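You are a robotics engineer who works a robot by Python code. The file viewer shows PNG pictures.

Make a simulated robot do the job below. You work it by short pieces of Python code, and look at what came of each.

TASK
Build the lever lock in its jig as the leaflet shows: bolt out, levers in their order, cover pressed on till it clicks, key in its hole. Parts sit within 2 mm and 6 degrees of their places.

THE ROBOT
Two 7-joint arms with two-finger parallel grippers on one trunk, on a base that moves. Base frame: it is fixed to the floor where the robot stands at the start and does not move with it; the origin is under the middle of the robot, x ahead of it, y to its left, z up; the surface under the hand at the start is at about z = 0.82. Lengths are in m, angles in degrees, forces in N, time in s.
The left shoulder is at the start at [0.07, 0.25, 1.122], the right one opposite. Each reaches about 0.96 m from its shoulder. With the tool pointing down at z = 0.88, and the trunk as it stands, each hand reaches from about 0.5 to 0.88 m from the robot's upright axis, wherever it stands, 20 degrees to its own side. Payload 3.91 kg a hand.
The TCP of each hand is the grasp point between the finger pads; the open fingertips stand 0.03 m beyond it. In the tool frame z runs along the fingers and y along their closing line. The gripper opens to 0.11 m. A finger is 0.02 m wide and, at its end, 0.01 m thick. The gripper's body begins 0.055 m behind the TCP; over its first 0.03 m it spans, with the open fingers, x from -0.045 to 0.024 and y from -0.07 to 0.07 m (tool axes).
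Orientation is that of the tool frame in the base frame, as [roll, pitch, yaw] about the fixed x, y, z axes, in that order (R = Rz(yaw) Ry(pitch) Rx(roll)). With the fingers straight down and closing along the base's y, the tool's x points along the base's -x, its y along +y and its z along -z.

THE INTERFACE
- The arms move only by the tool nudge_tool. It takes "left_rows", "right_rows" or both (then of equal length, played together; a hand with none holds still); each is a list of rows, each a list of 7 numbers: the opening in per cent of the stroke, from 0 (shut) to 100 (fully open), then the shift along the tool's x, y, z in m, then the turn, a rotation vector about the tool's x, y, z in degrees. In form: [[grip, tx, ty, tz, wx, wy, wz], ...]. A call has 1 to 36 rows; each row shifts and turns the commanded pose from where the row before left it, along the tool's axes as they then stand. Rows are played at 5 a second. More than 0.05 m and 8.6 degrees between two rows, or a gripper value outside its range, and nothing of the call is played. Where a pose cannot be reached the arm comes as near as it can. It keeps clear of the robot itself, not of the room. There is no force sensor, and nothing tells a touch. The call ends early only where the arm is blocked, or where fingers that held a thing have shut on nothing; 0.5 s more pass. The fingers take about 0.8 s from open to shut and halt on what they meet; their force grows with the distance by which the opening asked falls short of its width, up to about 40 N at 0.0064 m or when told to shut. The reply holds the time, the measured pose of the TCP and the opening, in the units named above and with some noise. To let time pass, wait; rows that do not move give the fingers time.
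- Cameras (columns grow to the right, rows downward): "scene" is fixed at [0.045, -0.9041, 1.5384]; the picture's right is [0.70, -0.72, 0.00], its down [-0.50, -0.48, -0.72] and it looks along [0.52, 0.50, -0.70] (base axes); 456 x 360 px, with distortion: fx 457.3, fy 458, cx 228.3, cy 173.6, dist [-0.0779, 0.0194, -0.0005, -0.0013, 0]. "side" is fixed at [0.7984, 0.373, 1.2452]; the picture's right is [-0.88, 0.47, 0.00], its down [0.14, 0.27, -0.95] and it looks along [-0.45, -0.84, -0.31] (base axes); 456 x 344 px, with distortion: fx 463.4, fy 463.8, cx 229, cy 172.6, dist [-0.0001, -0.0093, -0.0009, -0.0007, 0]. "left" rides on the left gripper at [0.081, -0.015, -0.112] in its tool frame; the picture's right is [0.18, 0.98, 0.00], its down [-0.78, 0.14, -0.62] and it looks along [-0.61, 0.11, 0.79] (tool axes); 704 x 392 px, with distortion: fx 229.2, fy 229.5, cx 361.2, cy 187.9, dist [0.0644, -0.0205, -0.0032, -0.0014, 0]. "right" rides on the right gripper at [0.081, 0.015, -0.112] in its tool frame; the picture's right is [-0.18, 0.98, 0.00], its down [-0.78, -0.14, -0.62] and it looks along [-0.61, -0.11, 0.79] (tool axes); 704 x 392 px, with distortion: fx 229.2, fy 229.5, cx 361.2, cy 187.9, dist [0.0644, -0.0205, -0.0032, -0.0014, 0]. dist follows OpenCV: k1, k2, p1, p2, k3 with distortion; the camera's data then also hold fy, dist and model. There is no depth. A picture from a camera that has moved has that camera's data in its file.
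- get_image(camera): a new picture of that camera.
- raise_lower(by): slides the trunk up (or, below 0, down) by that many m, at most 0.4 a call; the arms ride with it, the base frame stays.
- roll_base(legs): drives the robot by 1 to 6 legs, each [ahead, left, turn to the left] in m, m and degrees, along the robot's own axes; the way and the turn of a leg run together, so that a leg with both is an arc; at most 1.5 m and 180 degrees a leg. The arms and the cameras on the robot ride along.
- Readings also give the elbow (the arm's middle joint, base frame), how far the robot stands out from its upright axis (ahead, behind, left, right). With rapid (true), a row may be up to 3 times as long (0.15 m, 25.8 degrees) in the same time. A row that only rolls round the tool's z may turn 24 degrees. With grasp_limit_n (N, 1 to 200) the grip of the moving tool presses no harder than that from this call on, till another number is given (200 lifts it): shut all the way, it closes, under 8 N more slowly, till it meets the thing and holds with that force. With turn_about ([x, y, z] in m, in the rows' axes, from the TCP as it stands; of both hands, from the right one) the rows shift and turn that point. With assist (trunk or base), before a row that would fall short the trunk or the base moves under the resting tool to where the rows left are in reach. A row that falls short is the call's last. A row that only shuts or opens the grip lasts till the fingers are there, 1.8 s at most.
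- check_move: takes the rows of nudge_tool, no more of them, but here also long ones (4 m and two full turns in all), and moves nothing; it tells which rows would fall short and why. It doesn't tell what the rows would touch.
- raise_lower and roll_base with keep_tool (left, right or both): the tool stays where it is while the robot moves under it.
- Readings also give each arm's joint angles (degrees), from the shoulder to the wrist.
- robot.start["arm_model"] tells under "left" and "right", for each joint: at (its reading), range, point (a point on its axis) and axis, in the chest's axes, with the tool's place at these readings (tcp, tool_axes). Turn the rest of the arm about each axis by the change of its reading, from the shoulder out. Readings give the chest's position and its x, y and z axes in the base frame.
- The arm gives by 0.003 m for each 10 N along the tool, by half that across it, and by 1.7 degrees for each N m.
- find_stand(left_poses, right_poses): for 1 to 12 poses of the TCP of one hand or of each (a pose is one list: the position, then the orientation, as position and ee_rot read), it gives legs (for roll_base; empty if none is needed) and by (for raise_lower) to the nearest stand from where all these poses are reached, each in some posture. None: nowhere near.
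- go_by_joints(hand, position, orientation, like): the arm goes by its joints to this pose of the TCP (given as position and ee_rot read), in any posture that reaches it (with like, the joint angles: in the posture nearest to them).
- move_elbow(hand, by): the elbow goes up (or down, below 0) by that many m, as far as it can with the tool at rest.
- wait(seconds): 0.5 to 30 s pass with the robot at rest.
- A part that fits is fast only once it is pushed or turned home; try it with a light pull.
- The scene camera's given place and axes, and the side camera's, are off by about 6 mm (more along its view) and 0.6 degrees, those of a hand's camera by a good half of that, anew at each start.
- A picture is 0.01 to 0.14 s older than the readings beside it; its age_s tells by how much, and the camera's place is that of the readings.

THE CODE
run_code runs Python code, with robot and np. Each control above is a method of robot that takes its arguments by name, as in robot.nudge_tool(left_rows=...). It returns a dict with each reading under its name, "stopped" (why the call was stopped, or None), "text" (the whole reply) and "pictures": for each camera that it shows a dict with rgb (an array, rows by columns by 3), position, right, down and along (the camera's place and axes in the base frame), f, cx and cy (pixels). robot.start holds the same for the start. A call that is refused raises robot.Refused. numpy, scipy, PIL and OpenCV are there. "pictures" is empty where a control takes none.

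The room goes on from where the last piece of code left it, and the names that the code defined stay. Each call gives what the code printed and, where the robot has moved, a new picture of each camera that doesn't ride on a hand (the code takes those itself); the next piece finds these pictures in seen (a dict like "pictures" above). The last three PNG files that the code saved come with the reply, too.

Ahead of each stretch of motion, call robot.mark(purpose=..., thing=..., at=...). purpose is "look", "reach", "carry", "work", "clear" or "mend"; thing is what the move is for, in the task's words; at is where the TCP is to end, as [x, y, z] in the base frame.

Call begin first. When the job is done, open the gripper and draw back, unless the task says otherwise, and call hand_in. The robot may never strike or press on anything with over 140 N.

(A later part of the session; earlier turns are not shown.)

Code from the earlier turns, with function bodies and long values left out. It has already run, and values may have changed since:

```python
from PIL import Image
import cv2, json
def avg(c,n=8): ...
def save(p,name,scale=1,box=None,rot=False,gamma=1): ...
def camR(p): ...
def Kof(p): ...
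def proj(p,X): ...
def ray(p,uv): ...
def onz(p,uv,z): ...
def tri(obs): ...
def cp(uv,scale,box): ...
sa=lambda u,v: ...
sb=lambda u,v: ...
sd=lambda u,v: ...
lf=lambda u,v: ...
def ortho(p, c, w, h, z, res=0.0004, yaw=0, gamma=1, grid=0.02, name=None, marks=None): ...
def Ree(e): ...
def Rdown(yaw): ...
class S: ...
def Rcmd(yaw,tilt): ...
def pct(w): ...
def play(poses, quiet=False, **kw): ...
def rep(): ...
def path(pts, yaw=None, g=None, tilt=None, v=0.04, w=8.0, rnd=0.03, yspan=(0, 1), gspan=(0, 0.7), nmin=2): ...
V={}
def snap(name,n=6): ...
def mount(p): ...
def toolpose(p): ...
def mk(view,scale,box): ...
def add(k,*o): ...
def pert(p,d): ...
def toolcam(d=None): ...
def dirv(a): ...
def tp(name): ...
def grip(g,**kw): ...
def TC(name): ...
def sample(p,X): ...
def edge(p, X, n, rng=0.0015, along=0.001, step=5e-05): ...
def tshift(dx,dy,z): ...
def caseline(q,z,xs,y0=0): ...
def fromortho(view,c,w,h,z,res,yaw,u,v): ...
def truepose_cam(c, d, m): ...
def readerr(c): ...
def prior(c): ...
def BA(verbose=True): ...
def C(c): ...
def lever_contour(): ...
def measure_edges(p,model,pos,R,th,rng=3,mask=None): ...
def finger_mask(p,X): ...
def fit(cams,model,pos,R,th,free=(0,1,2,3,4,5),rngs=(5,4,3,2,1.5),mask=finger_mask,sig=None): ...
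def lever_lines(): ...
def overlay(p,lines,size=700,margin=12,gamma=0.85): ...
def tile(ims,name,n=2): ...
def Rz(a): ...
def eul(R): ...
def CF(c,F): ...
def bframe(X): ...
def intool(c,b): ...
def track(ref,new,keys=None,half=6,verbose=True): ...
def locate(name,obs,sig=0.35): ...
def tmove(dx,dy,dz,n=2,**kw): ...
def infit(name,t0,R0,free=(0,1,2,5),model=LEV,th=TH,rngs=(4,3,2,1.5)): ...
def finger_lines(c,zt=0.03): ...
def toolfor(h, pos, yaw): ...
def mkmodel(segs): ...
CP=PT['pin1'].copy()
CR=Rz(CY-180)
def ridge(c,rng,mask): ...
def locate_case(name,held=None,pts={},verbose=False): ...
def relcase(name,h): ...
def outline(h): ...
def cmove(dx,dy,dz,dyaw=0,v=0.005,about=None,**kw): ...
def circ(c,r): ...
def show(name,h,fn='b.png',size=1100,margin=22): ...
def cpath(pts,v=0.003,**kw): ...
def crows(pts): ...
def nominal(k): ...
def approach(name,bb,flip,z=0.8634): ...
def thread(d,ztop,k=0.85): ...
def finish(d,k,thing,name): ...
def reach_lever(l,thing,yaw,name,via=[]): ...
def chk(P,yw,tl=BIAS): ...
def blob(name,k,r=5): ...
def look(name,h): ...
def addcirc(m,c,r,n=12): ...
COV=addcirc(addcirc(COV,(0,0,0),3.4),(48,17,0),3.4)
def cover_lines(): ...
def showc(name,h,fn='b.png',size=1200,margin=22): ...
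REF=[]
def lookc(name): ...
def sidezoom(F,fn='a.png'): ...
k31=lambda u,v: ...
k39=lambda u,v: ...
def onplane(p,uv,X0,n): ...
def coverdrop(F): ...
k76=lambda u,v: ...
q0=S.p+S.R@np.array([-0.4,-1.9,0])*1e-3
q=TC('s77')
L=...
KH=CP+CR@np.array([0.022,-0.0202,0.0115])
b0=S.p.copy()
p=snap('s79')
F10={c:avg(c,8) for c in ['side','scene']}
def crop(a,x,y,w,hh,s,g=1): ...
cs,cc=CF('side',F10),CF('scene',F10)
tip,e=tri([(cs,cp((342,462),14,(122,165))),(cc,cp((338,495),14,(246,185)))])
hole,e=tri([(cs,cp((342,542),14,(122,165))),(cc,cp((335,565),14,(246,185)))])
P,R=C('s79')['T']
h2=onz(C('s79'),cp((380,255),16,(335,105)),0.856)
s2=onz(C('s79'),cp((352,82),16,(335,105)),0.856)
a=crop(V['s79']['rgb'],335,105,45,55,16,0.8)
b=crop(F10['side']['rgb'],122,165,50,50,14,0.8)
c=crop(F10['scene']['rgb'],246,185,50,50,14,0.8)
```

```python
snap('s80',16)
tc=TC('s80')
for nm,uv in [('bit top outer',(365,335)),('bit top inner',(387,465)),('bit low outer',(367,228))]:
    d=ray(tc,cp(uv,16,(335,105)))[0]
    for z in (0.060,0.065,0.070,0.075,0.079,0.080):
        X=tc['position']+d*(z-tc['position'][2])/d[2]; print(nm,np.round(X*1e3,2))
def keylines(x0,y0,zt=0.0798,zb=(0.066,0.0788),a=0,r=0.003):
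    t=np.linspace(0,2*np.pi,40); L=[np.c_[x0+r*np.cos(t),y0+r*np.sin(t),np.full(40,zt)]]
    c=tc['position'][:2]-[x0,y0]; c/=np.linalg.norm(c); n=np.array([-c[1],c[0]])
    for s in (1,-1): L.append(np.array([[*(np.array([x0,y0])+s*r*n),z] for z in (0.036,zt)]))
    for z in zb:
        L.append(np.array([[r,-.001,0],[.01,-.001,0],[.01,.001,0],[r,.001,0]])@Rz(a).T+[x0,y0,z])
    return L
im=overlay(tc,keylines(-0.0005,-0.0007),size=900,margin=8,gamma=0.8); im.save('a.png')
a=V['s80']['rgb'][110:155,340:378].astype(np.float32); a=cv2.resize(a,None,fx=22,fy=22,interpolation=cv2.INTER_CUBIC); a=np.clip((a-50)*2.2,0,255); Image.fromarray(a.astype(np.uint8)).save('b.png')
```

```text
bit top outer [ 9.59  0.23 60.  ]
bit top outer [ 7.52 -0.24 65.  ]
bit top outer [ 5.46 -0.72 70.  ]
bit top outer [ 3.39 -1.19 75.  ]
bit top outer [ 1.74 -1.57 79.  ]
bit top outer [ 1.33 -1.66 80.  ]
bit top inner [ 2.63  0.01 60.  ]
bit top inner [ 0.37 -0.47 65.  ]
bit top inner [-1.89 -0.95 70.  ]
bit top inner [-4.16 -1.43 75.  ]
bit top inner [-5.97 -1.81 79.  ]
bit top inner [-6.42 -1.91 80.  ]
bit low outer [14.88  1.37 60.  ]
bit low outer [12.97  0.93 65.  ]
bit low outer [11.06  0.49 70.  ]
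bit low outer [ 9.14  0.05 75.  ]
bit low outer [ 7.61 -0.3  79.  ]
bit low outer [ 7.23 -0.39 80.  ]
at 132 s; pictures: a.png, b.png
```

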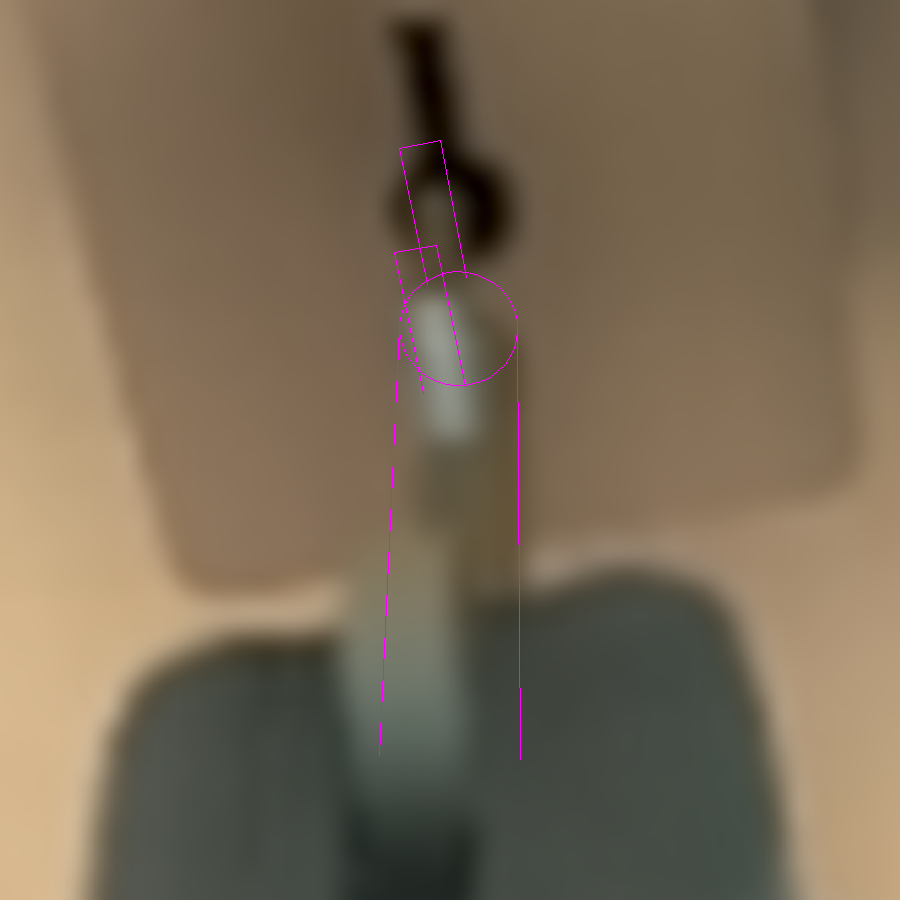

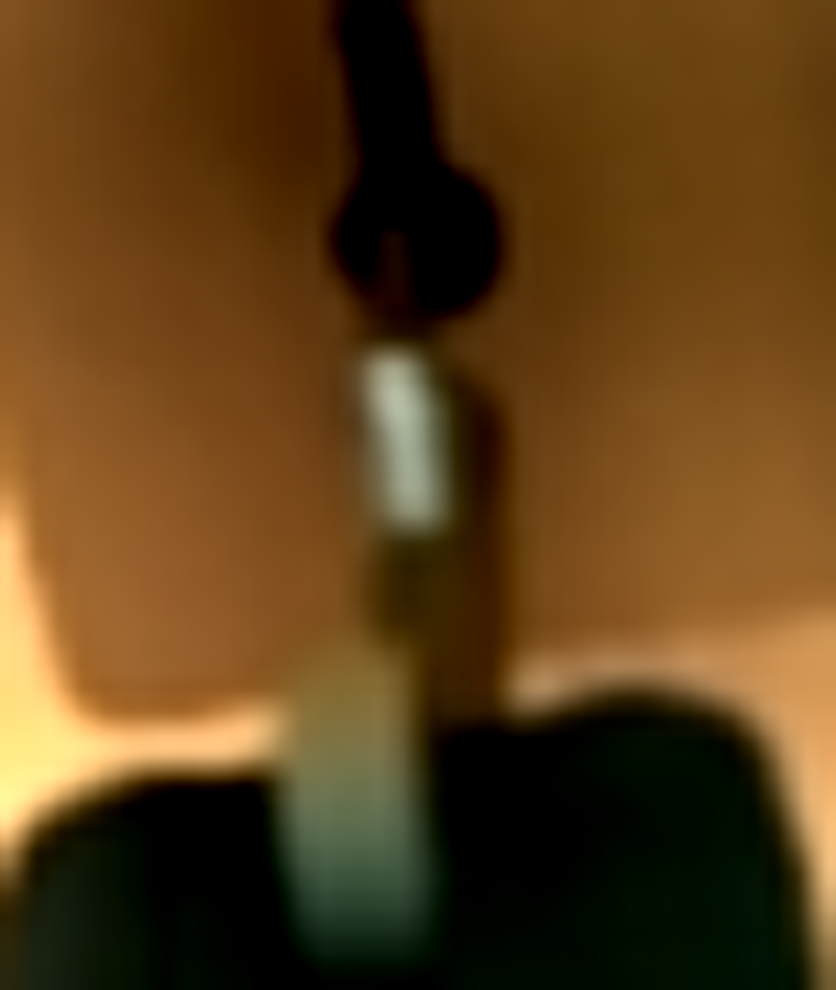

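```python
KH=CP+CR@np.array([0.022,-0.0202,0.0115]); print(KH, COV)
KT=np.array([-0.0010,-0.0005,0.0795])
ims=[]
for c in ('scene','side'):
    q=CF(c,F10); a=S.p+S.R@KT; b=KH+[0,0,0.005]
    ims.append(overlay(q,[np.linspace(a,b,10)]+[CP+[0,0,0.0025]+l@CR.T for l in cover_lines()],size=900,margin=30))
ims[0].save('a.png'); ims[1].save('b.png')
```

```text
[ 0.3852 -0.4082  0.8635] (array([[-0.022 , -0.029 ,  0.    ],
       [-0.0181, -0.029 ,  0.    ],
       [-0.0143, -0.029 ,  0.    ],
       [-0.0104, -0.029 ,  0.    ],
       [-0.0066, -0.029 ,  0.    ],
       [-0.0027, -0.029 ,  0.    ],
       [ 0.0011, -0.029 ,  0.    ],
       [ 0.005 , -0.029 ,  0.    ],
       [ 0.046 , -0.029 ,  0.    ],
       [ 0.05  , -0.029 ,  0.    ],
       [ 0.054 , -0.029 ,  0.    ],
       [ 0.058 , -0.029 ,  0.    ],
       [ 0.062 , -0.029 ,  0.    ],
       [ 0.066 , -0.029 ,  0.    ],
       [ 0.07  , -0.029 ,  0.    ],
       [ 0.074 , -0.029 ,  0.    ],
       [ 0.078 , -0.029 ,  0.    ],
       [ 0.082 , -0.029 ,  0.    ],
       [ 0.086 , -0.025 ,  0.    ],
       [ 0.086 , -0.0212,  0.    ],
       [ 0.086 , -0.0173,  0.    ],
       [ 0.086 , -0.0135,  0.    ],
       [ 0.086 , -0.0096,  0.    ],
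       [ 0.086 , -0.0058,  0.    ],
       [ 0.086 , -0.0019,  0.    ],
       [ 0.086 ,  0.0019,  0.    ],
       [ 0.086 ,  0.0058,  0.    ],
       [ 0.086 ,  0.0096,  0.    ],
       [ 0.086 ,  0.0135,  0.    ],
       [ 0.086 ,  0.0173,  0.    ],
       [ 0.086 ,  0.0212,  0.    ],
       [ 0.086 ,  0.025 ,  0.    ],
       [ 0.082 ,  0.029 ,  0.    ],
       [ 0.0775,  0.029 ,  0.    ],
       [ 0.073 ,  0.029 ,  0.    ],
       [ 0.0684,  0.029 ,  0.    ],
       [ 0.0639,  0.029 ,  0.    ],
       [ 0.0594,  0.029 ,  0.    ],
       [ 0.0549,  0.029 ,  0.    ],
       [ 0.0503,  0.029 ,  0.    ],
       [ 0.0458,  0.029 ,  0.    ],
       [ 0.0413,  0.029 ,  0.    ],
       [ 0.0368,  0.029 ,  0.    ],
       [ 0.0323,  0.029 ,  0.    ],
       [ 0.0277,  0.029 ,  0.    ],
       [ 0.0232,  0.029 ,  0.    ],
       [ 0.0187,  0.029 ,  0.    ],
       [ 0.0142,  0.029 ,  0.    ],
       [ 0.0097,  0.029 ,  0.    ],
       [ 0.0051,  0.029 ,  0.    ],
       [ 0.0006,  0.029 ,  0.    ],
       [-0.0039,  0.029 ,  0.    ],
       [-0.0084,  0.029 ,  0.    ],
       [-0.013 ,  0.029 ,  0.    ],
       [-0.0175,  0.029 ,  0.    ],
       [-0.022 ,  0.029 ,  0.    ],
       [-0.026 ,  0.025 ,  0.    ],
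       [-0.026 ,  0.0212,  0.    ],
       [-0.026 ,  0.0173,  0.    ],
       [-0.026 ,  0.0135,  0.    ],
       [-0.026 ,  0.0096,  0.    ],
       [-0.026 ,  0.0058,  0.    ],
       [-0.026 ,  0.0019,  0.    ],
       [-0.026 , -0.0019,  0.    ],
       [-0.026 , -0.0058,  0.    ],
       [-0.026 , -0.0096,  0.    ],
       [-0.026 , -0.0135,  0.    ],
       [-0.026 , -0.0173,  0.    ],
       [-0.026 , -0.0212,  0.    ],
       [-0.026 , -0.025 ,  0.    ],
       [ 0.0034,  0.    ,  0.    ],
       [ 0.0029,  0.0017,  0.    ],
       [ 0.0017,  0.0029,  0.    ],
       [ 0.    ,  0.0034,  0.    ],
       [-0.0017,  0.0029,  0.    ],
       [-0.0029,  0.0017,  0.    ],
       [-0.0034,  0.    ,  0.    ],
       [-0.0029, -0.0017,  0.    ],
       [-0.0017, -0.0029,  0.    ],
       [-0.    , -0.0034,  0.    ],
       [ 0.0017, -0.0029,  0.    ],
       [ 0.0029, -0.0017,  0.    ],
       [ 0.0514,  0.017 ,  0.    ],
       [ 0.0509,  0.0187,  0.    ],
       [ 0.0497,  0.0199,  0.    ],
       [ 0.048 ,  0.0204,  0.    ],
       [ 0.0463,  0.0199,  0.    ],
       [ 0.0451,  0.0187,  0.    ],
       [ 0.0446,  0.017 ,  0.    ],
       [ 0.0451,  0.0153,  0.    ],
       [ 0.0463,  0.0141,  0.    ],
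       [ 0.048 ,  0.0136,  0.    ],
       [ 0.0497,  0.0141,  0.    ],
       [ 0.0509,  0.0153,  0.    ]]), array([[ 0.   , -1.   ,  0.   ],
       [ 0.   , -1.   ,  0.   ],
       [ 0.   , -1.   ,  0.   ],
       [ 0.   , -1.   ,  0.   ],
       [ 0.   , -1.   ,  0.   ],
       [ 0.   , -1.   ,  0.   ],
       [ 0.   , -1.   ,  0.   ],
       [ 0.   , -1.   ,  0.   ],
       [ 0.   , -1.   ,  0.   ],
       [ 0.   , -1.   ,  0.   ],
       [ 0.   , -1.   ,  0.   ],
       [ 0.   , -1.   ,  0.   ],
       [ 0.   , -1.   ,  0.   ],
       [ 0.   , -1.   ,  0.   ],
       [ 0.   , -1.   ,  0.   ],
       [ 0.   , -1.   ,  0.   ],
       [ 0.   , -1.   ,  0.   ],
       [ 0.   , -1.   ,  0.   ],
       [ 1.   , -0.   ,  0.   ],
       [ 1.   , -0.   ,  0.   ],
       [ 1.   , -0.   ,  0.   ],
       [ 1.   , -0.   ,  0.   ],
       [ 1.   , -0.   ,  0.   ],
       [ 1.   , -0.   ,  0.   ],
       [ 1.   , -0.   ,  0.   ],
       [ 1.   , -0.   ,  0.   ],
       [ 1.   , -0.   ,  0.   ],
       [ 1.   , -0.   ,  0.   ],
       [ 1.   , -0.   ,  0.   ],
       [ 1.   , -0.   ,  0.   ],
       [ 1.   , -0.   ,  0.   ],
       [ 1.   , -0.   ,  0.   ],
       [ 0.   ,  1.   ,  0.   ],
       [ 0.   ,  1.   ,  0.   ],
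       [ 0.   ,  1.   ,  0.   ],
       [ 0.   ,  1.   ,  0.   ],
       [ 0.   ,  1.   ,  0.   ],
       [ 0.   ,  1.   ,  0.   ],
       [ 0.   ,  1.   ,  0.   ],
       [ 0.   ,  1.   ,  0.   ],
       [ 0.   ,  1.   ,  0.   ],
       [ 0.   ,  1.   ,  0.   ],
       [ 0.   ,  1.   ,  0.   ],
       [ 0.   ,  1.   ,  0.   ],
       [ 0.   ,  1.   ,  0.   ],
       [ 0.   ,  1.   ,  0.   ],
       [ 0.   ,  1.   ,  0.   ],
       [ 0.   ,  1.   ,  0.   ],
       [ 0.   ,  1.   ,  0.   ],
       [ 0.   ,  1.   ,  0.   ],
       [ 0.   ,  1.   ,  0.   ],
       [ 0.   ,  1.   ,  0.   ],
       [ 0.   ,  1.   ,  0.   ],
       [ 0.   ,  1.   ,  0.   ],
       [ 0.   ,  1.   ,  0.   ],
       [ 0.   ,  1.   ,  0.   ],
       [-1.   , -0.   ,  0.   ],
       [-1.   , -0.   ,  0.   ],
       [-1.   , -0.   ,  0.   ],
       [-1.   , -0.   ,  0.   ],
       [-1.   , -0.   ,  0.   ],
       [-1.   , -0.   ,  0.   ],
       [-1.   , -0.   ,  0.   ],
       [-1.   , -0.   ,  0.   ],
       [-1.   , -0.   ,  0.   ],
       [-1.   , -0.   ,  0.   ],
       [-1.   , -0.   ,  0.   ],
       [-1.   , -0.   ,  0.   ],
       [-1.   , -0.   ,  0.   ],
       [-1.   , -0.   ,  0.   ],
       [-1.   , -0.   ,  0.   ],
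       [-0.866, -0.5  ,  0.   ],
       [-0.5  , -0.866,  0.   ],
       [-0.   , -1.   ,  0.   ],
       [ 0.5  , -0.866,  0.   ],
       [ 0.866, -0.5  ,  0.   ],
       [ 1.   , -0.   ,  0.   ],
       [ 0.866,  0.5  ,  0.   ],
       [ 0.5  ,  0.866,  0.   ],
       [ 0.   ,  1.   ,  0.   ],
       [-0.5  ,  0.866,  0.   ],
       [-0.866,  0.5  ,  0.   ],
       [-1.   , -0.   ,  0.   ],
       [-0.866, -0.5  ,  0.   ],
       [-0.5  , -0.866,  0.   ],
       [-0.   , -1.   ,  0.   ],
       [ 0.5  , -0.866,  0.   ],
       [ 0.866, -0.5  ,  0.   ],
       [ 1.   , -0.   ,  0.   ],
       [ 0.866,  0.5  ,  0.   ],
       [ 0.5  ,  0.866,  0.   ],
       [ 0.   ,  1.   ,  0.   ],
       [-0.5  ,  0.866,  0.   ],
       [-0.866,  0.5  ,  0.   ]]), array([ True,  True,  True,  True,  True,  True,  True,  True,  True,  True,  True,  True,  True,  True,  True,  True,  True,  True,  True,  True,  True,
        True,  True,  True,  True,  True,  True,  True,  True,  True,  True,  True,  True,  True,  True,  True,  True,  True,  True,  True,  True,  True,
        True,  True,  True,  True,  True,  True,  True,  True,  True,  True,  True,  True,  True,  True,  True,  True,  True,  True,  True,  True,  True,
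        True,  True,  True,  True,  True,  True,  True, False, False, False, False, False, False, False, False, False, False, False, False, False, False,
       False, False, False, False, False, False, False, False, False, False]))
at 132 s; pictures: a.png, b.png
```

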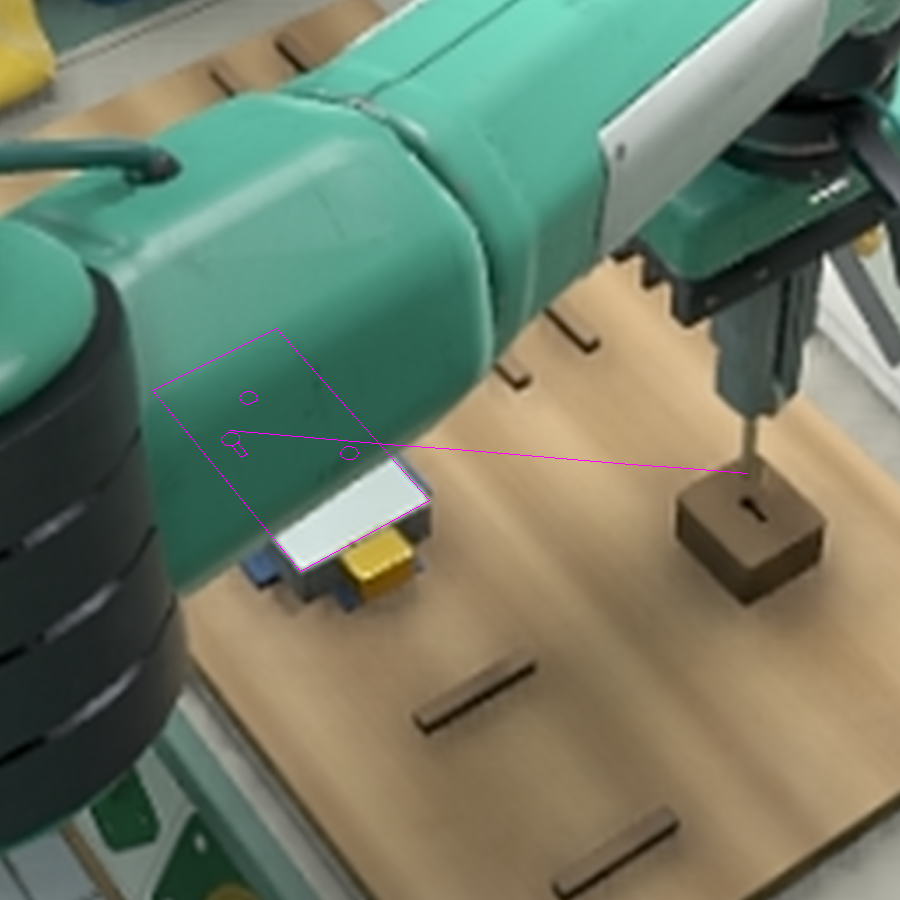

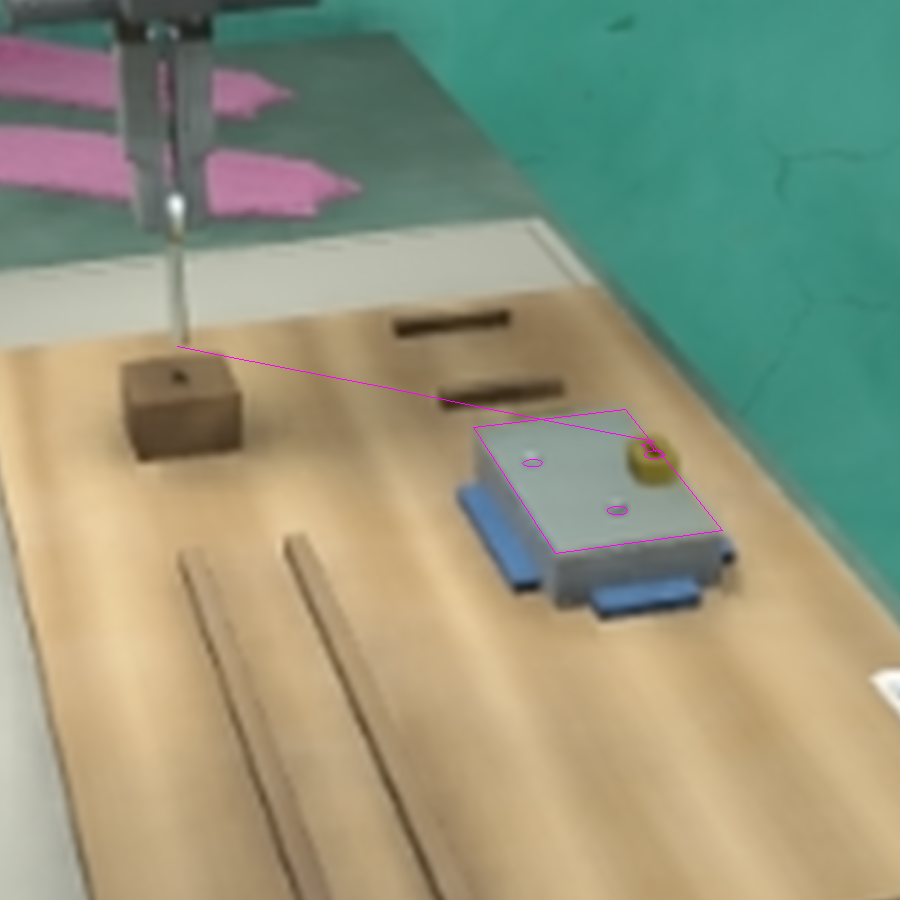

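```python
Rk=Rcmd(-100.4,np.zeros(3))
tgt=KH-Rk@KT+[0,0,0.006]-np.array([0.00045,-0.001,0]); print(tgt)
robot.mark(purpose='carry',thing='key',at=[float(tgt[0]),float(tgt[1]),0.9145])
d=tgt-S.p
ps=path([S.p+d*0.25+[0,0,0.007],tgt+[0,0,0.012],tgt+[0,0,0.001]],yaw=-100.2,v=0.032,rnd=0.03)
ps.append((tgt,-100.2,S.tilt,0))
for q in ps: print(np.round(q[0],4))
play(ps)
snap('s81',12)
locate('s81',track('s54','s81',REF,half=5))
c=C('s81'); P,R=c['T']; print('tool',P,eul(R) if callable(eul) else '', 'tip-KH case',CR.T@(P+R@KT-KH)*1e3)
L=[CP+[0,0,0.0025]+l@CR.T for l in cover_lines()]
overlay(c,L,size=900).save('a.png')
overlay(c,L[3:]+[P+l@R.T for l in keylines(KT[0],KT[1],zb=(0.063,0.078))[:3]],size=900,margin=8).save('b.png')
crop(V['s81']['rgb'],335,105,45,55,16,0.8).save('c.png')
```

```text
[ 0.3841 -0.4081  0.949 ]
[ 0.4996 -0.563   0.9517]
[ 0.4874 -0.5467  0.9543]
[ 0.4694 -0.5225  0.9571]
[ 0.4511 -0.4979  0.9583]
[ 0.4327 -0.4732  0.959 ]
[ 0.4143 -0.4486  0.9598]
[ 0.3962 -0.4243  0.9603]
[ 0.3844 -0.4084  0.9567]
[ 0.3841 -0.4081  0.95  ]
[ 0.3841 -0.4081  0.949 ]
t 134.1 cmd [ 0.3841 -0.4081  0.949 ] -100.2 meas [0.3827, -0.4063, 0.9501] [180.0, 0.2, -100.6] err mm [-1.41  1.76  1.1 ] rot [ 0.25  0.08 -0.4 ] w 0.0033 q [-13.7, 96.2, 14.2, 132.6, -85.4, 86.1, 144.5] chest [0.0032, -0.0029, 1.1229]
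t_r1 [1. 0.] 0.99; t_r2 [1. 0.] 0.98; t_j1 [ 0.5 -1. ] 0.99; t_b1 [ 0.25 -1.5 ] 0.95; t_b2 [ 0.5 -1.5] 0.98; t_lf [ 0.75 -0.25] 0.99; t_j2 [ 0.5 -1. ] 0.98; 
s81 dev [-0.7   0.56  1.07  1.48  1.21 -6.46] prior [-1.4   0.11  0.53  1.59  2.11 -4.48] res 0.33
tool [ 0.3834 -0.4075  0.9501] [-179.96    0.04 -100.57] tip-KH case [-1.3842 -1.3526  7.0715]
at 134 s; pictures: scene, side, a.png, b.png, c.png
```

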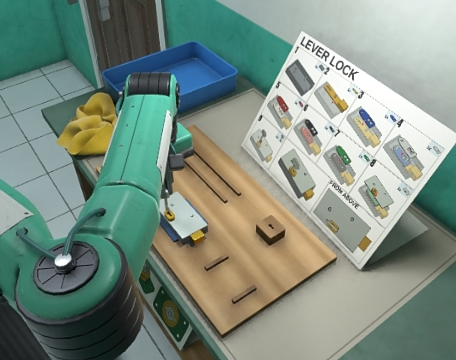

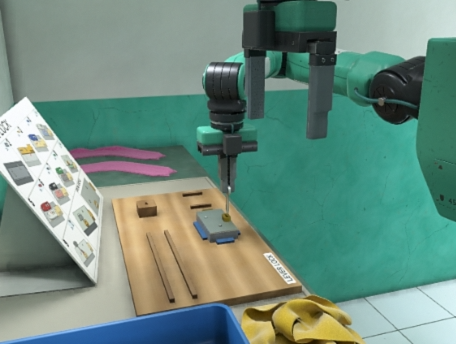

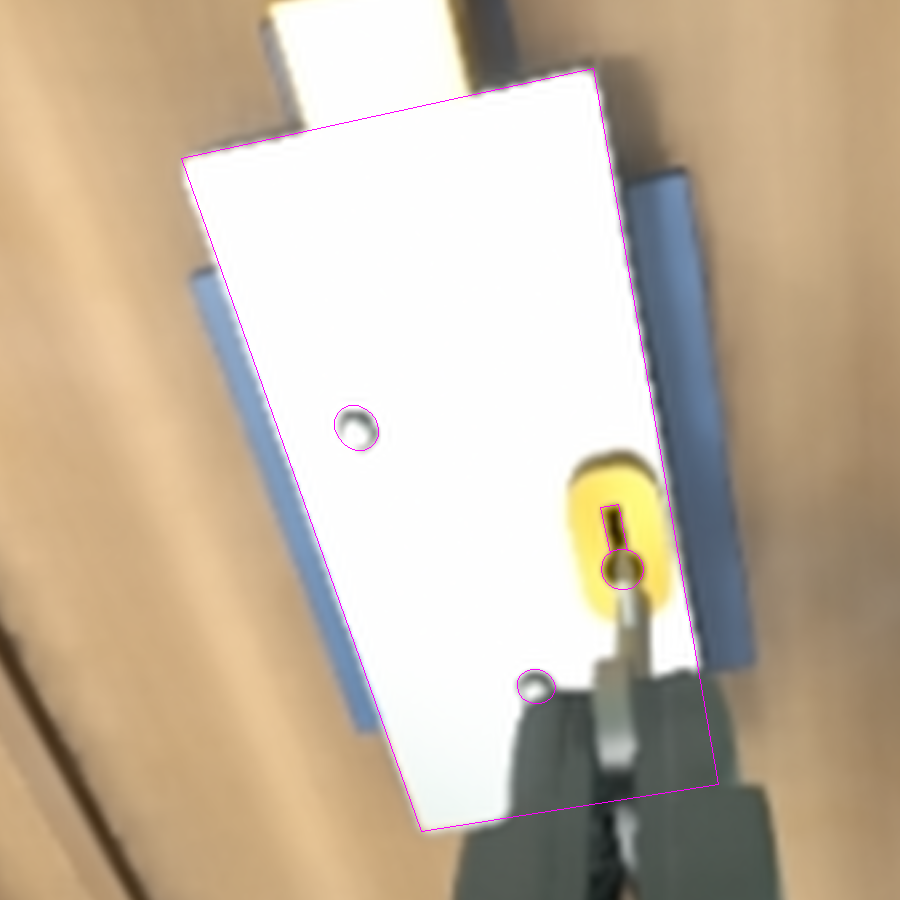

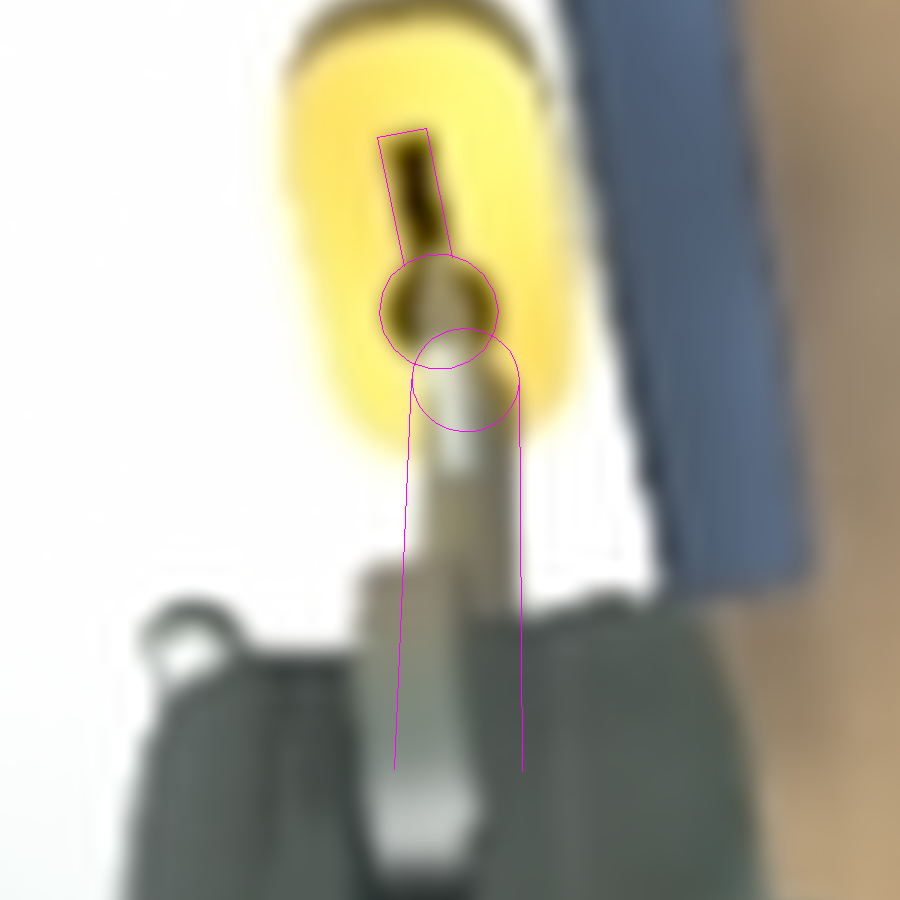

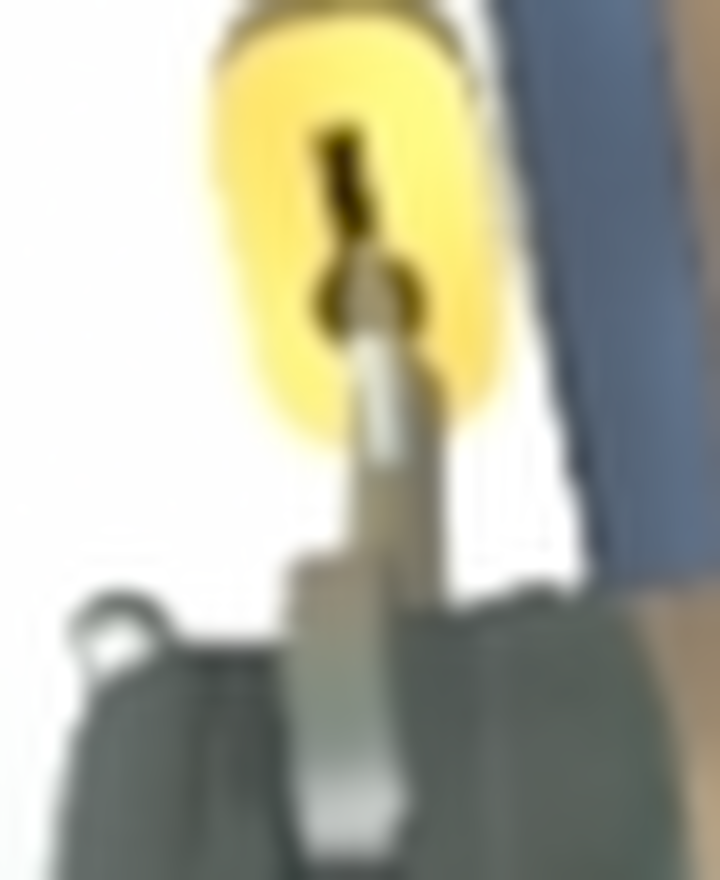

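```python
F11={c:avg(c,12) for c in ('side','scene')}
P,R=C('s81')['T']
def keyl(P,R,KT=KT):
    ax=np.array([[KT[0],KT[1],0.036],KT]); t=np.linspace(0,2*np.pi,30)
    cc=KT+np.c_[0.0027*np.cos(t),0.0027*np.sin(t),0*t]
    bit=np.array([[0.003,0,0.063],[0.0095,0,0.063],[0.0095,0,0.078],[0.003,0,0.078]])+[KT[0],KT[1],0]
    return [P+l@R.T for l in (ax,cc,bit)]
L=[CP+[0,0,0.0025]+l@CR.T for l in cover_lines()]
for cn,fn in (('scene','a.png'),('side','b.png')):
    q=CF(cn,F11); A=L[3:]+keyl(P,R)
    i1=overlay(q,A,size=750,margin=8); i0=overlay(q,[l[[k]] for l in A for k in range(len(l))],size=750,margin=8)
    im=Image.new('RGB',(1500,750)); im.paste(i1,(0,0)); im.paste(i0,(750,0)); im.save(fn)
g=V['s81']['rgb'].astype(float)
np.set_printoptions(linewidth=220)
print(np.arange(352,367))
for r in range(111,143): print(r,np.round(g[r,352:367,1]).astype(int))
```

```text
[352 353 354 355 356 357 358 359 360 361 362 363 364 365 366]
111 [226 228 232 235 238 243 247 249 249 250 249 242 203 203 131]
112 [226 226 216 200 185 208 246 249 249 249 250 245 224 201 140]
113 [225 222 173 115  86 144 238 249 248 249 249 247 232 196 146]
114 [226 222 163  73  33 120 230 248 249 249 248 247 236 198 153]
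115 [226 224 185  85  29 110 217 246 248 247 247 246 237 207 170]
116 [227 227 206  98  25  92 193 245 247 246 245 244 237 213 185]
117 [229 229 219 112  26  60 157 240 246 244 243 243 238 218 193]
118 [230 230 226 145  51  44 139 234 244 243 242 242 239 223 200]
119 [232 232 229 176  76  62 136 222 241 242 240 239 236 219 200]
120 [234 234 231 190  98 110 146 192 222 236 238 236 234 222 210]
121 [236 236 223 154  91 118 126 120 149 213 234 234 231 223 219]
122 [239 237 195 100  78 120 122  90  88 171 227 231 228 225 228]
123 [241 237 165  72  80 121 126 103  70 137 219 228 226 227 236]
124 [243 238 166  71  80 120 126 112  74 131 216 225 224 225 237]
125 [243 242 202 109  92 137 141 123  92 151 216 224 222 223 238]
126 [243 244 237 185 158 200 195 152 126 179 219 222 220 223 239]
127 [242 244 245 237 218 223 212 163 124 153 205 221 220 222 241]
128 [241 243 243 242 233 216 213 168 119 114 163 215 220 223 244]
129 [242 241 242 240 224 195 209 170 118  99 133 207 221 233 251]
130 [246 240 241 239 219 182 208 171 116  96 125 204 231 249 255]
131 [253 245 239 236 214 173 204 176 118  95 124 214 250 255 255]
132 [255 254 249 239 212 168 195 176 120  94 132 237 255 255 255]
133 [255 255 255 253 225 163 172 160 118  94 136 246 255 255 255]
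134 [255 255 255 255 226 151 134 124 105  94 136 248 255 255 255]
135 [255 254 255 255 221 147 124 113 103  94 136 247 255 255 255]
136 [255 255 255 255 217 148 125 114 104  94 136 247 255 255 255]
137 [255 255 255 255 212 147 125 114 104  95 134 245 255 255 255]
138 [255 255 254 250 200 141 121 110 103  96 130 239 255 255 255]
139 [252 225 196 185 154 125 111 102 101  95 130 235 255 255 255]
140 [228 164 127 123 120 117 106  94  98  96 129 233 255 255 255]
141 [217 144 116 117 119 118 106  90  95  96 125 219 251 247 217]
142 [214 144 120 120 122 120 107  87  90  90 104 162 166 137 114]
at 134 s; pictures: a.png, b.png
```

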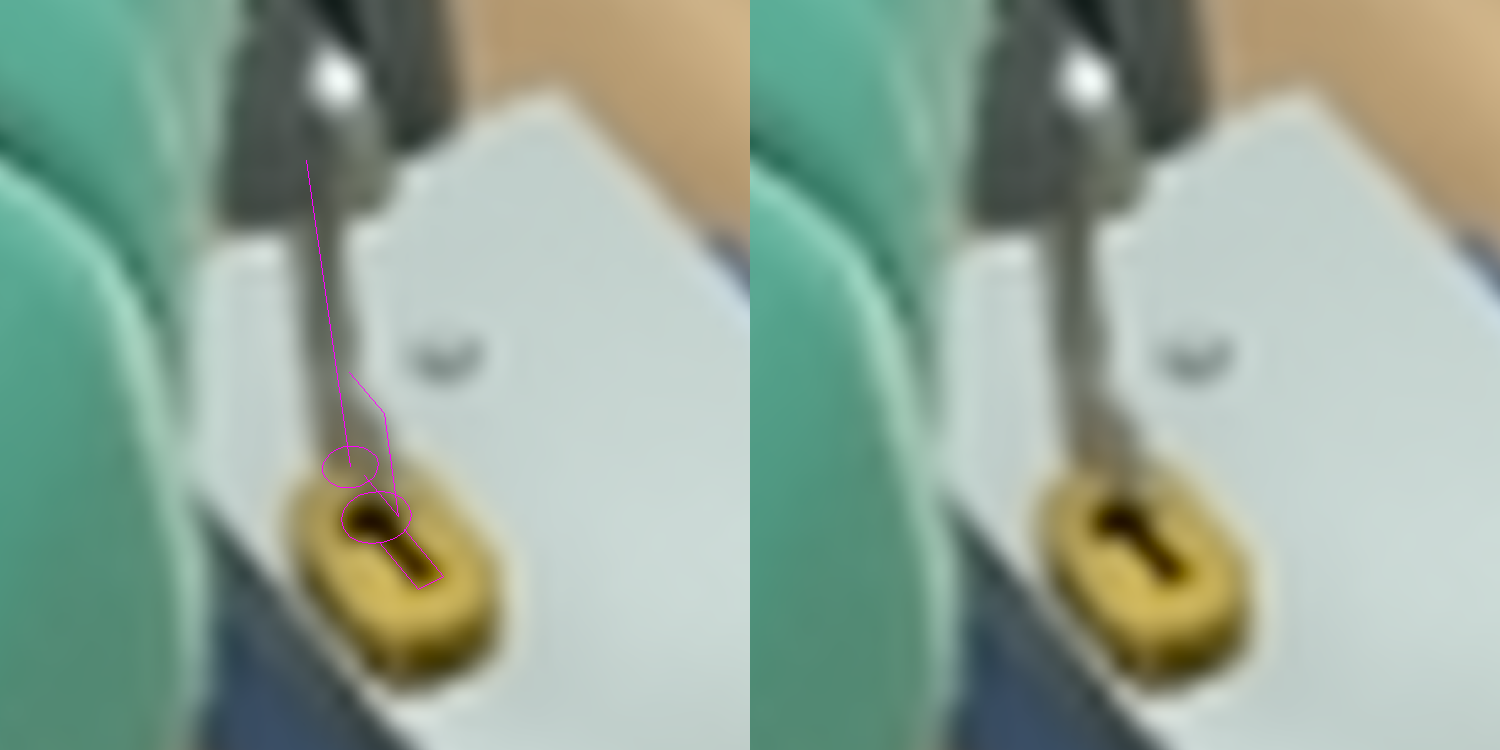

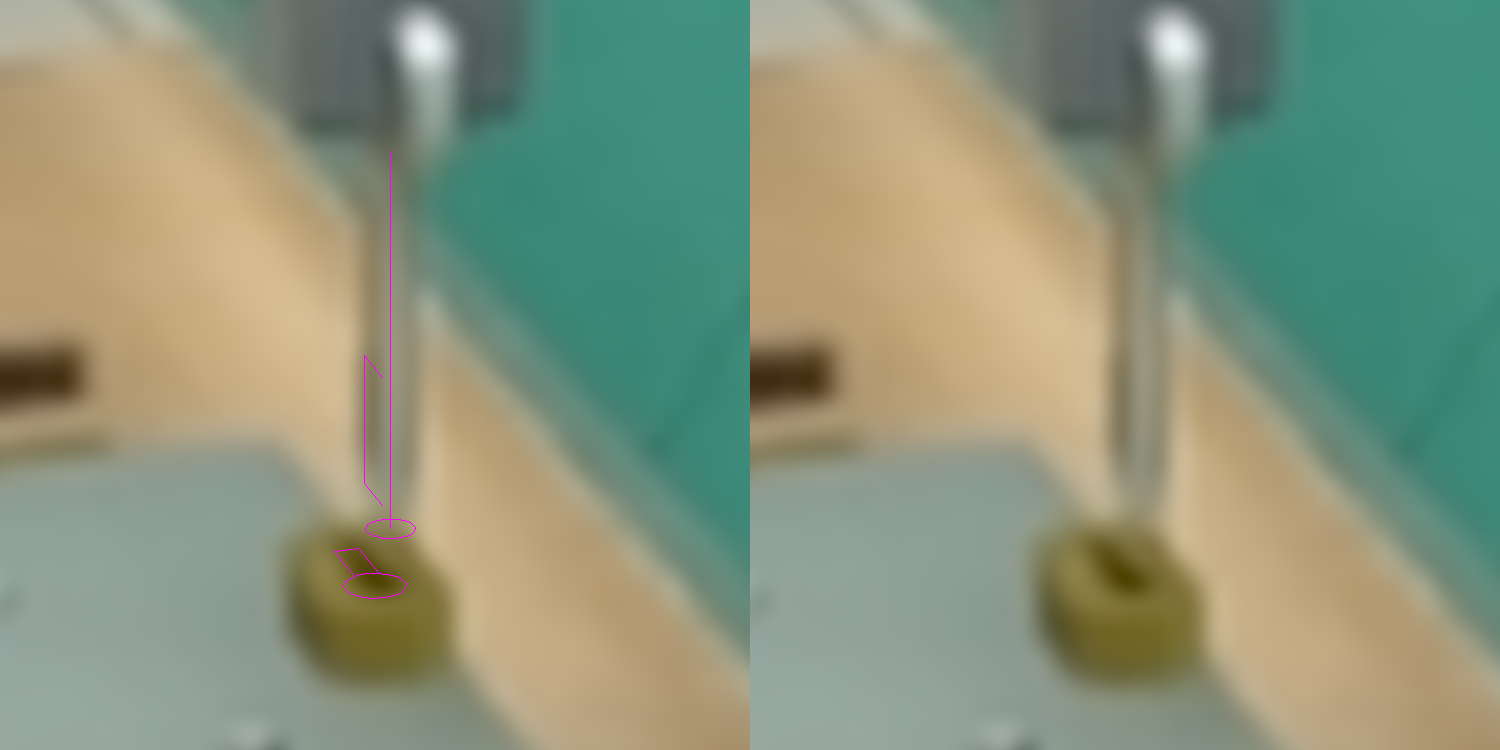

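```python
tc=TC('s81')
print(proj(tc,np.array([[KT[0],KT[1],z] for z in (0.06,0.065,0.07,0.0795)])), proj(C('s81'),KH))
cmove(1.0,1.1,-5.2,v=0.003)
def look(n):
    snap(n,12); locate(n,track('s54',n,REF,half=5,verbose=False))
    c=C(n); P,R=c['T']; print('tool',P,eul(R),'tip-KH case',np.round(CR.T@(P+R@KT-KH)*1e3,2))
    L=[CP+[0,0,0.0025]+l@CR.T for l in cover_lines()]
    A=L[3:]+keyl(P,R); F={k:avg(k,10) for k in ('side','scene')}
    for q,fn in ((c,'a.png'),(CF('scene',F),'b.png'),(CF('side',F),'c.png')):
        i1=overlay(q,A,size=650,margin=8); i0=overlay(q,[l[[k]] for l in A for k in range(len(l))],size=650,margin=8)
        im=Image.new('RGB',(1300,650)); im.paste(i1,(0,0)); im.paste(i0,(650,0)); im.save(fn)
    return F
F12=look('s82')
```

```text
[[358.9443 137.7594]
 [358.991  135.1005]
 [359.0357 132.5441]
 [359.1159 127.9485]] [357.436  123.5462]
t 134.8 cmd [ 0.385  -0.4092  0.9438] -100.2 meas [0.3851, -0.4108, 0.9445] [180.0, 0.1, -100.5] err mm [ 0.09 -1.56  0.7 ] rot [ 0.15  0.1  -0.3 ] w 0.0033 q [-14.0, 95.7, 13.6, 132.4, -86.4, 85.8, 144.2] chest [0.0031, -0.0029, 1.1229]
s82 dev [-0.82 -0.43 -0.05  1.28  1.18 -6.55] prior [-0.8  -0.37  0.33  1.4   1.86 -3.57] res 0.31
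tool [ 0.3842 -0.4097  0.9437] [-179.95    0.03 -100.58] tip-KH case [ 0.62 -0.19  0.75]
at 135 s; pictures: scene, side, a.png, b.png, c.png
```

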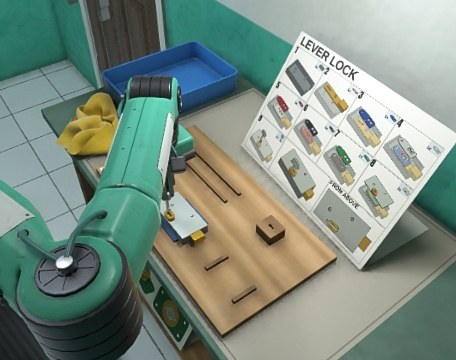

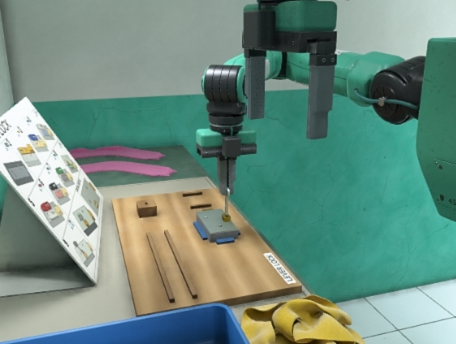

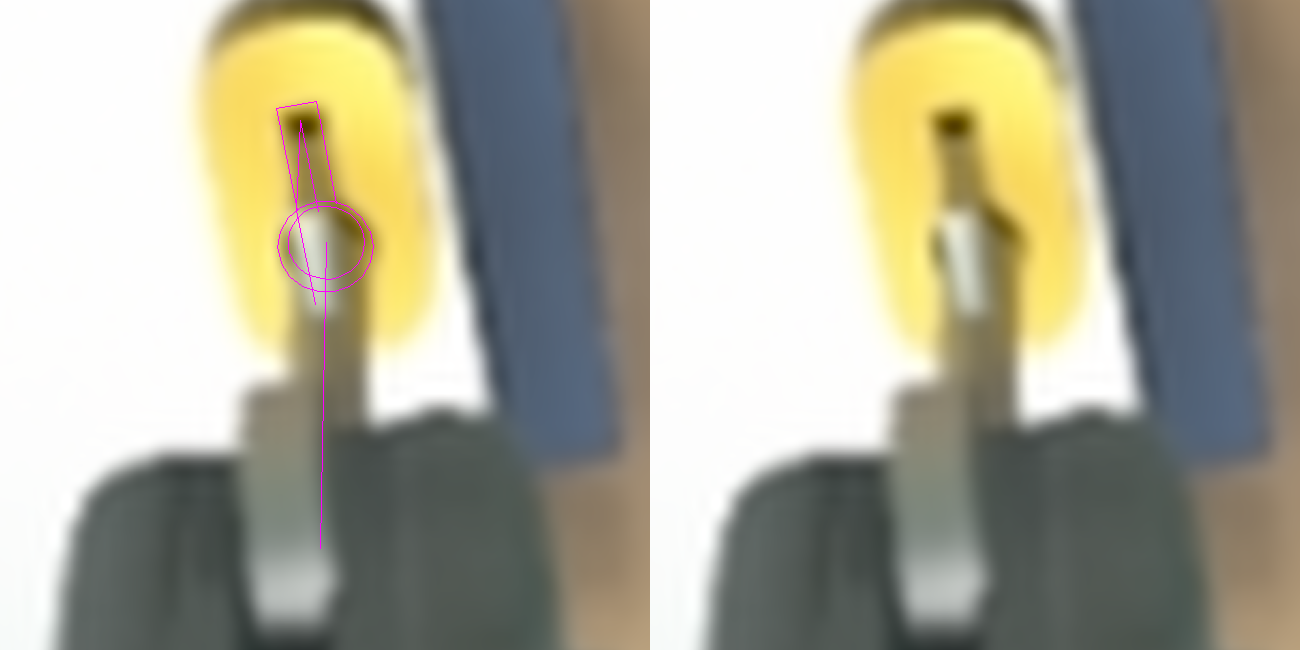

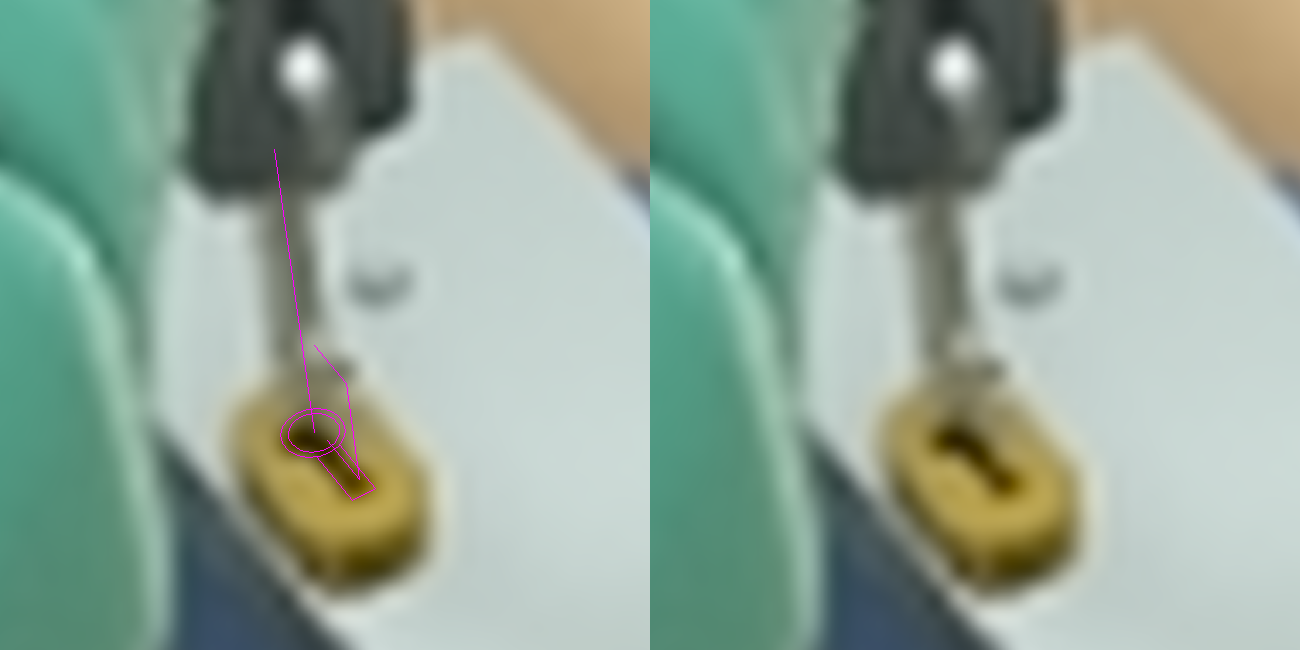

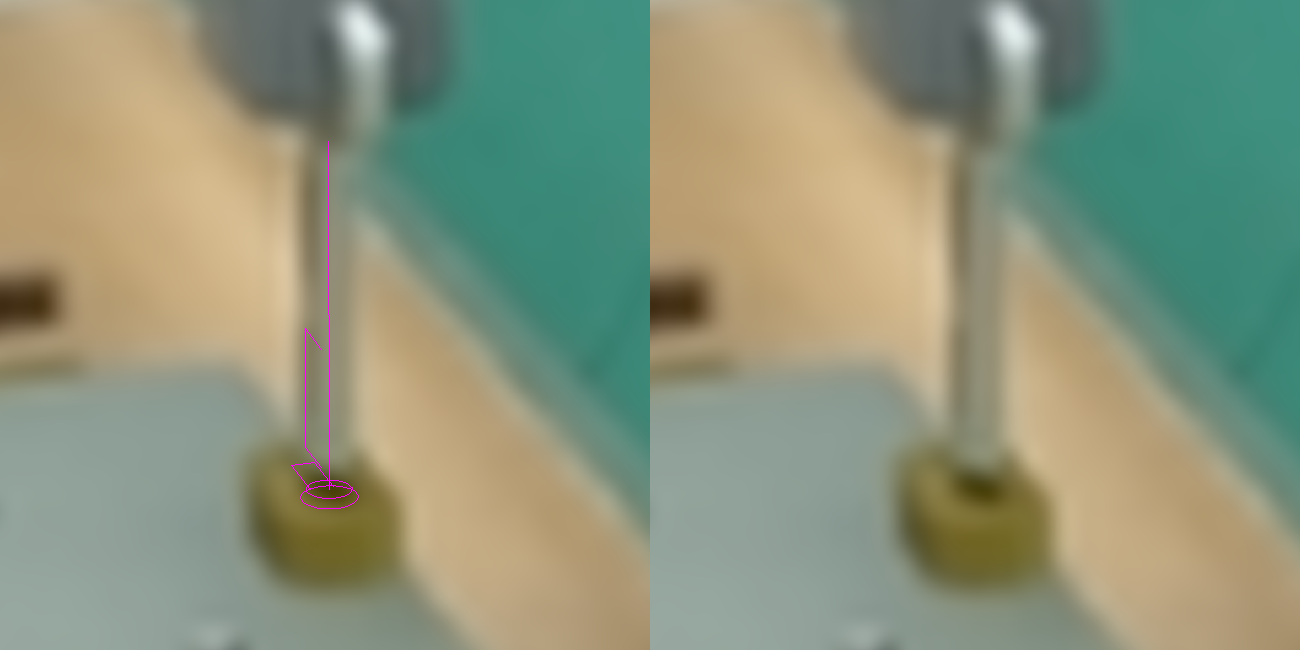

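```python
crows([(-0.35,0.2,-0.7),(-0.35,0.2,-1.7),(-0.35,0.2,-3.0),(-0.35,0.2,-4.4),(-0.35,0.2,-5.8)])
F13=look('s83')
```

```text
t 136.1 cmd [ 0.3853 -0.4089  0.938 ] -100.2 meas [0.3852, -0.4081, 0.9398] [179.9, 0.1, -100.5] err mm [-0.07  0.83  1.8 ] rot [ 0.17  0.2  -0.3 ] w 0.0033 q [-15.3, 96.7, 13.4, 132.2, -86.6, 84.1, 144.2] chest [0.003, -0.003, 1.1229]
s83 dev [ 0.   -0.17  0.71  0.96  2.37 -6.81] prior [-0.31  0.61  0.48  1.5   3.39 -4.14] res 0.3
tool [ 0.3853 -0.4091  0.9387] [ 179.98    0.   -100.59] tip-KH case [-0.09  0.69 -4.29]
at 136 s; pictures: scene, side, a.png, b.png, c.png
```

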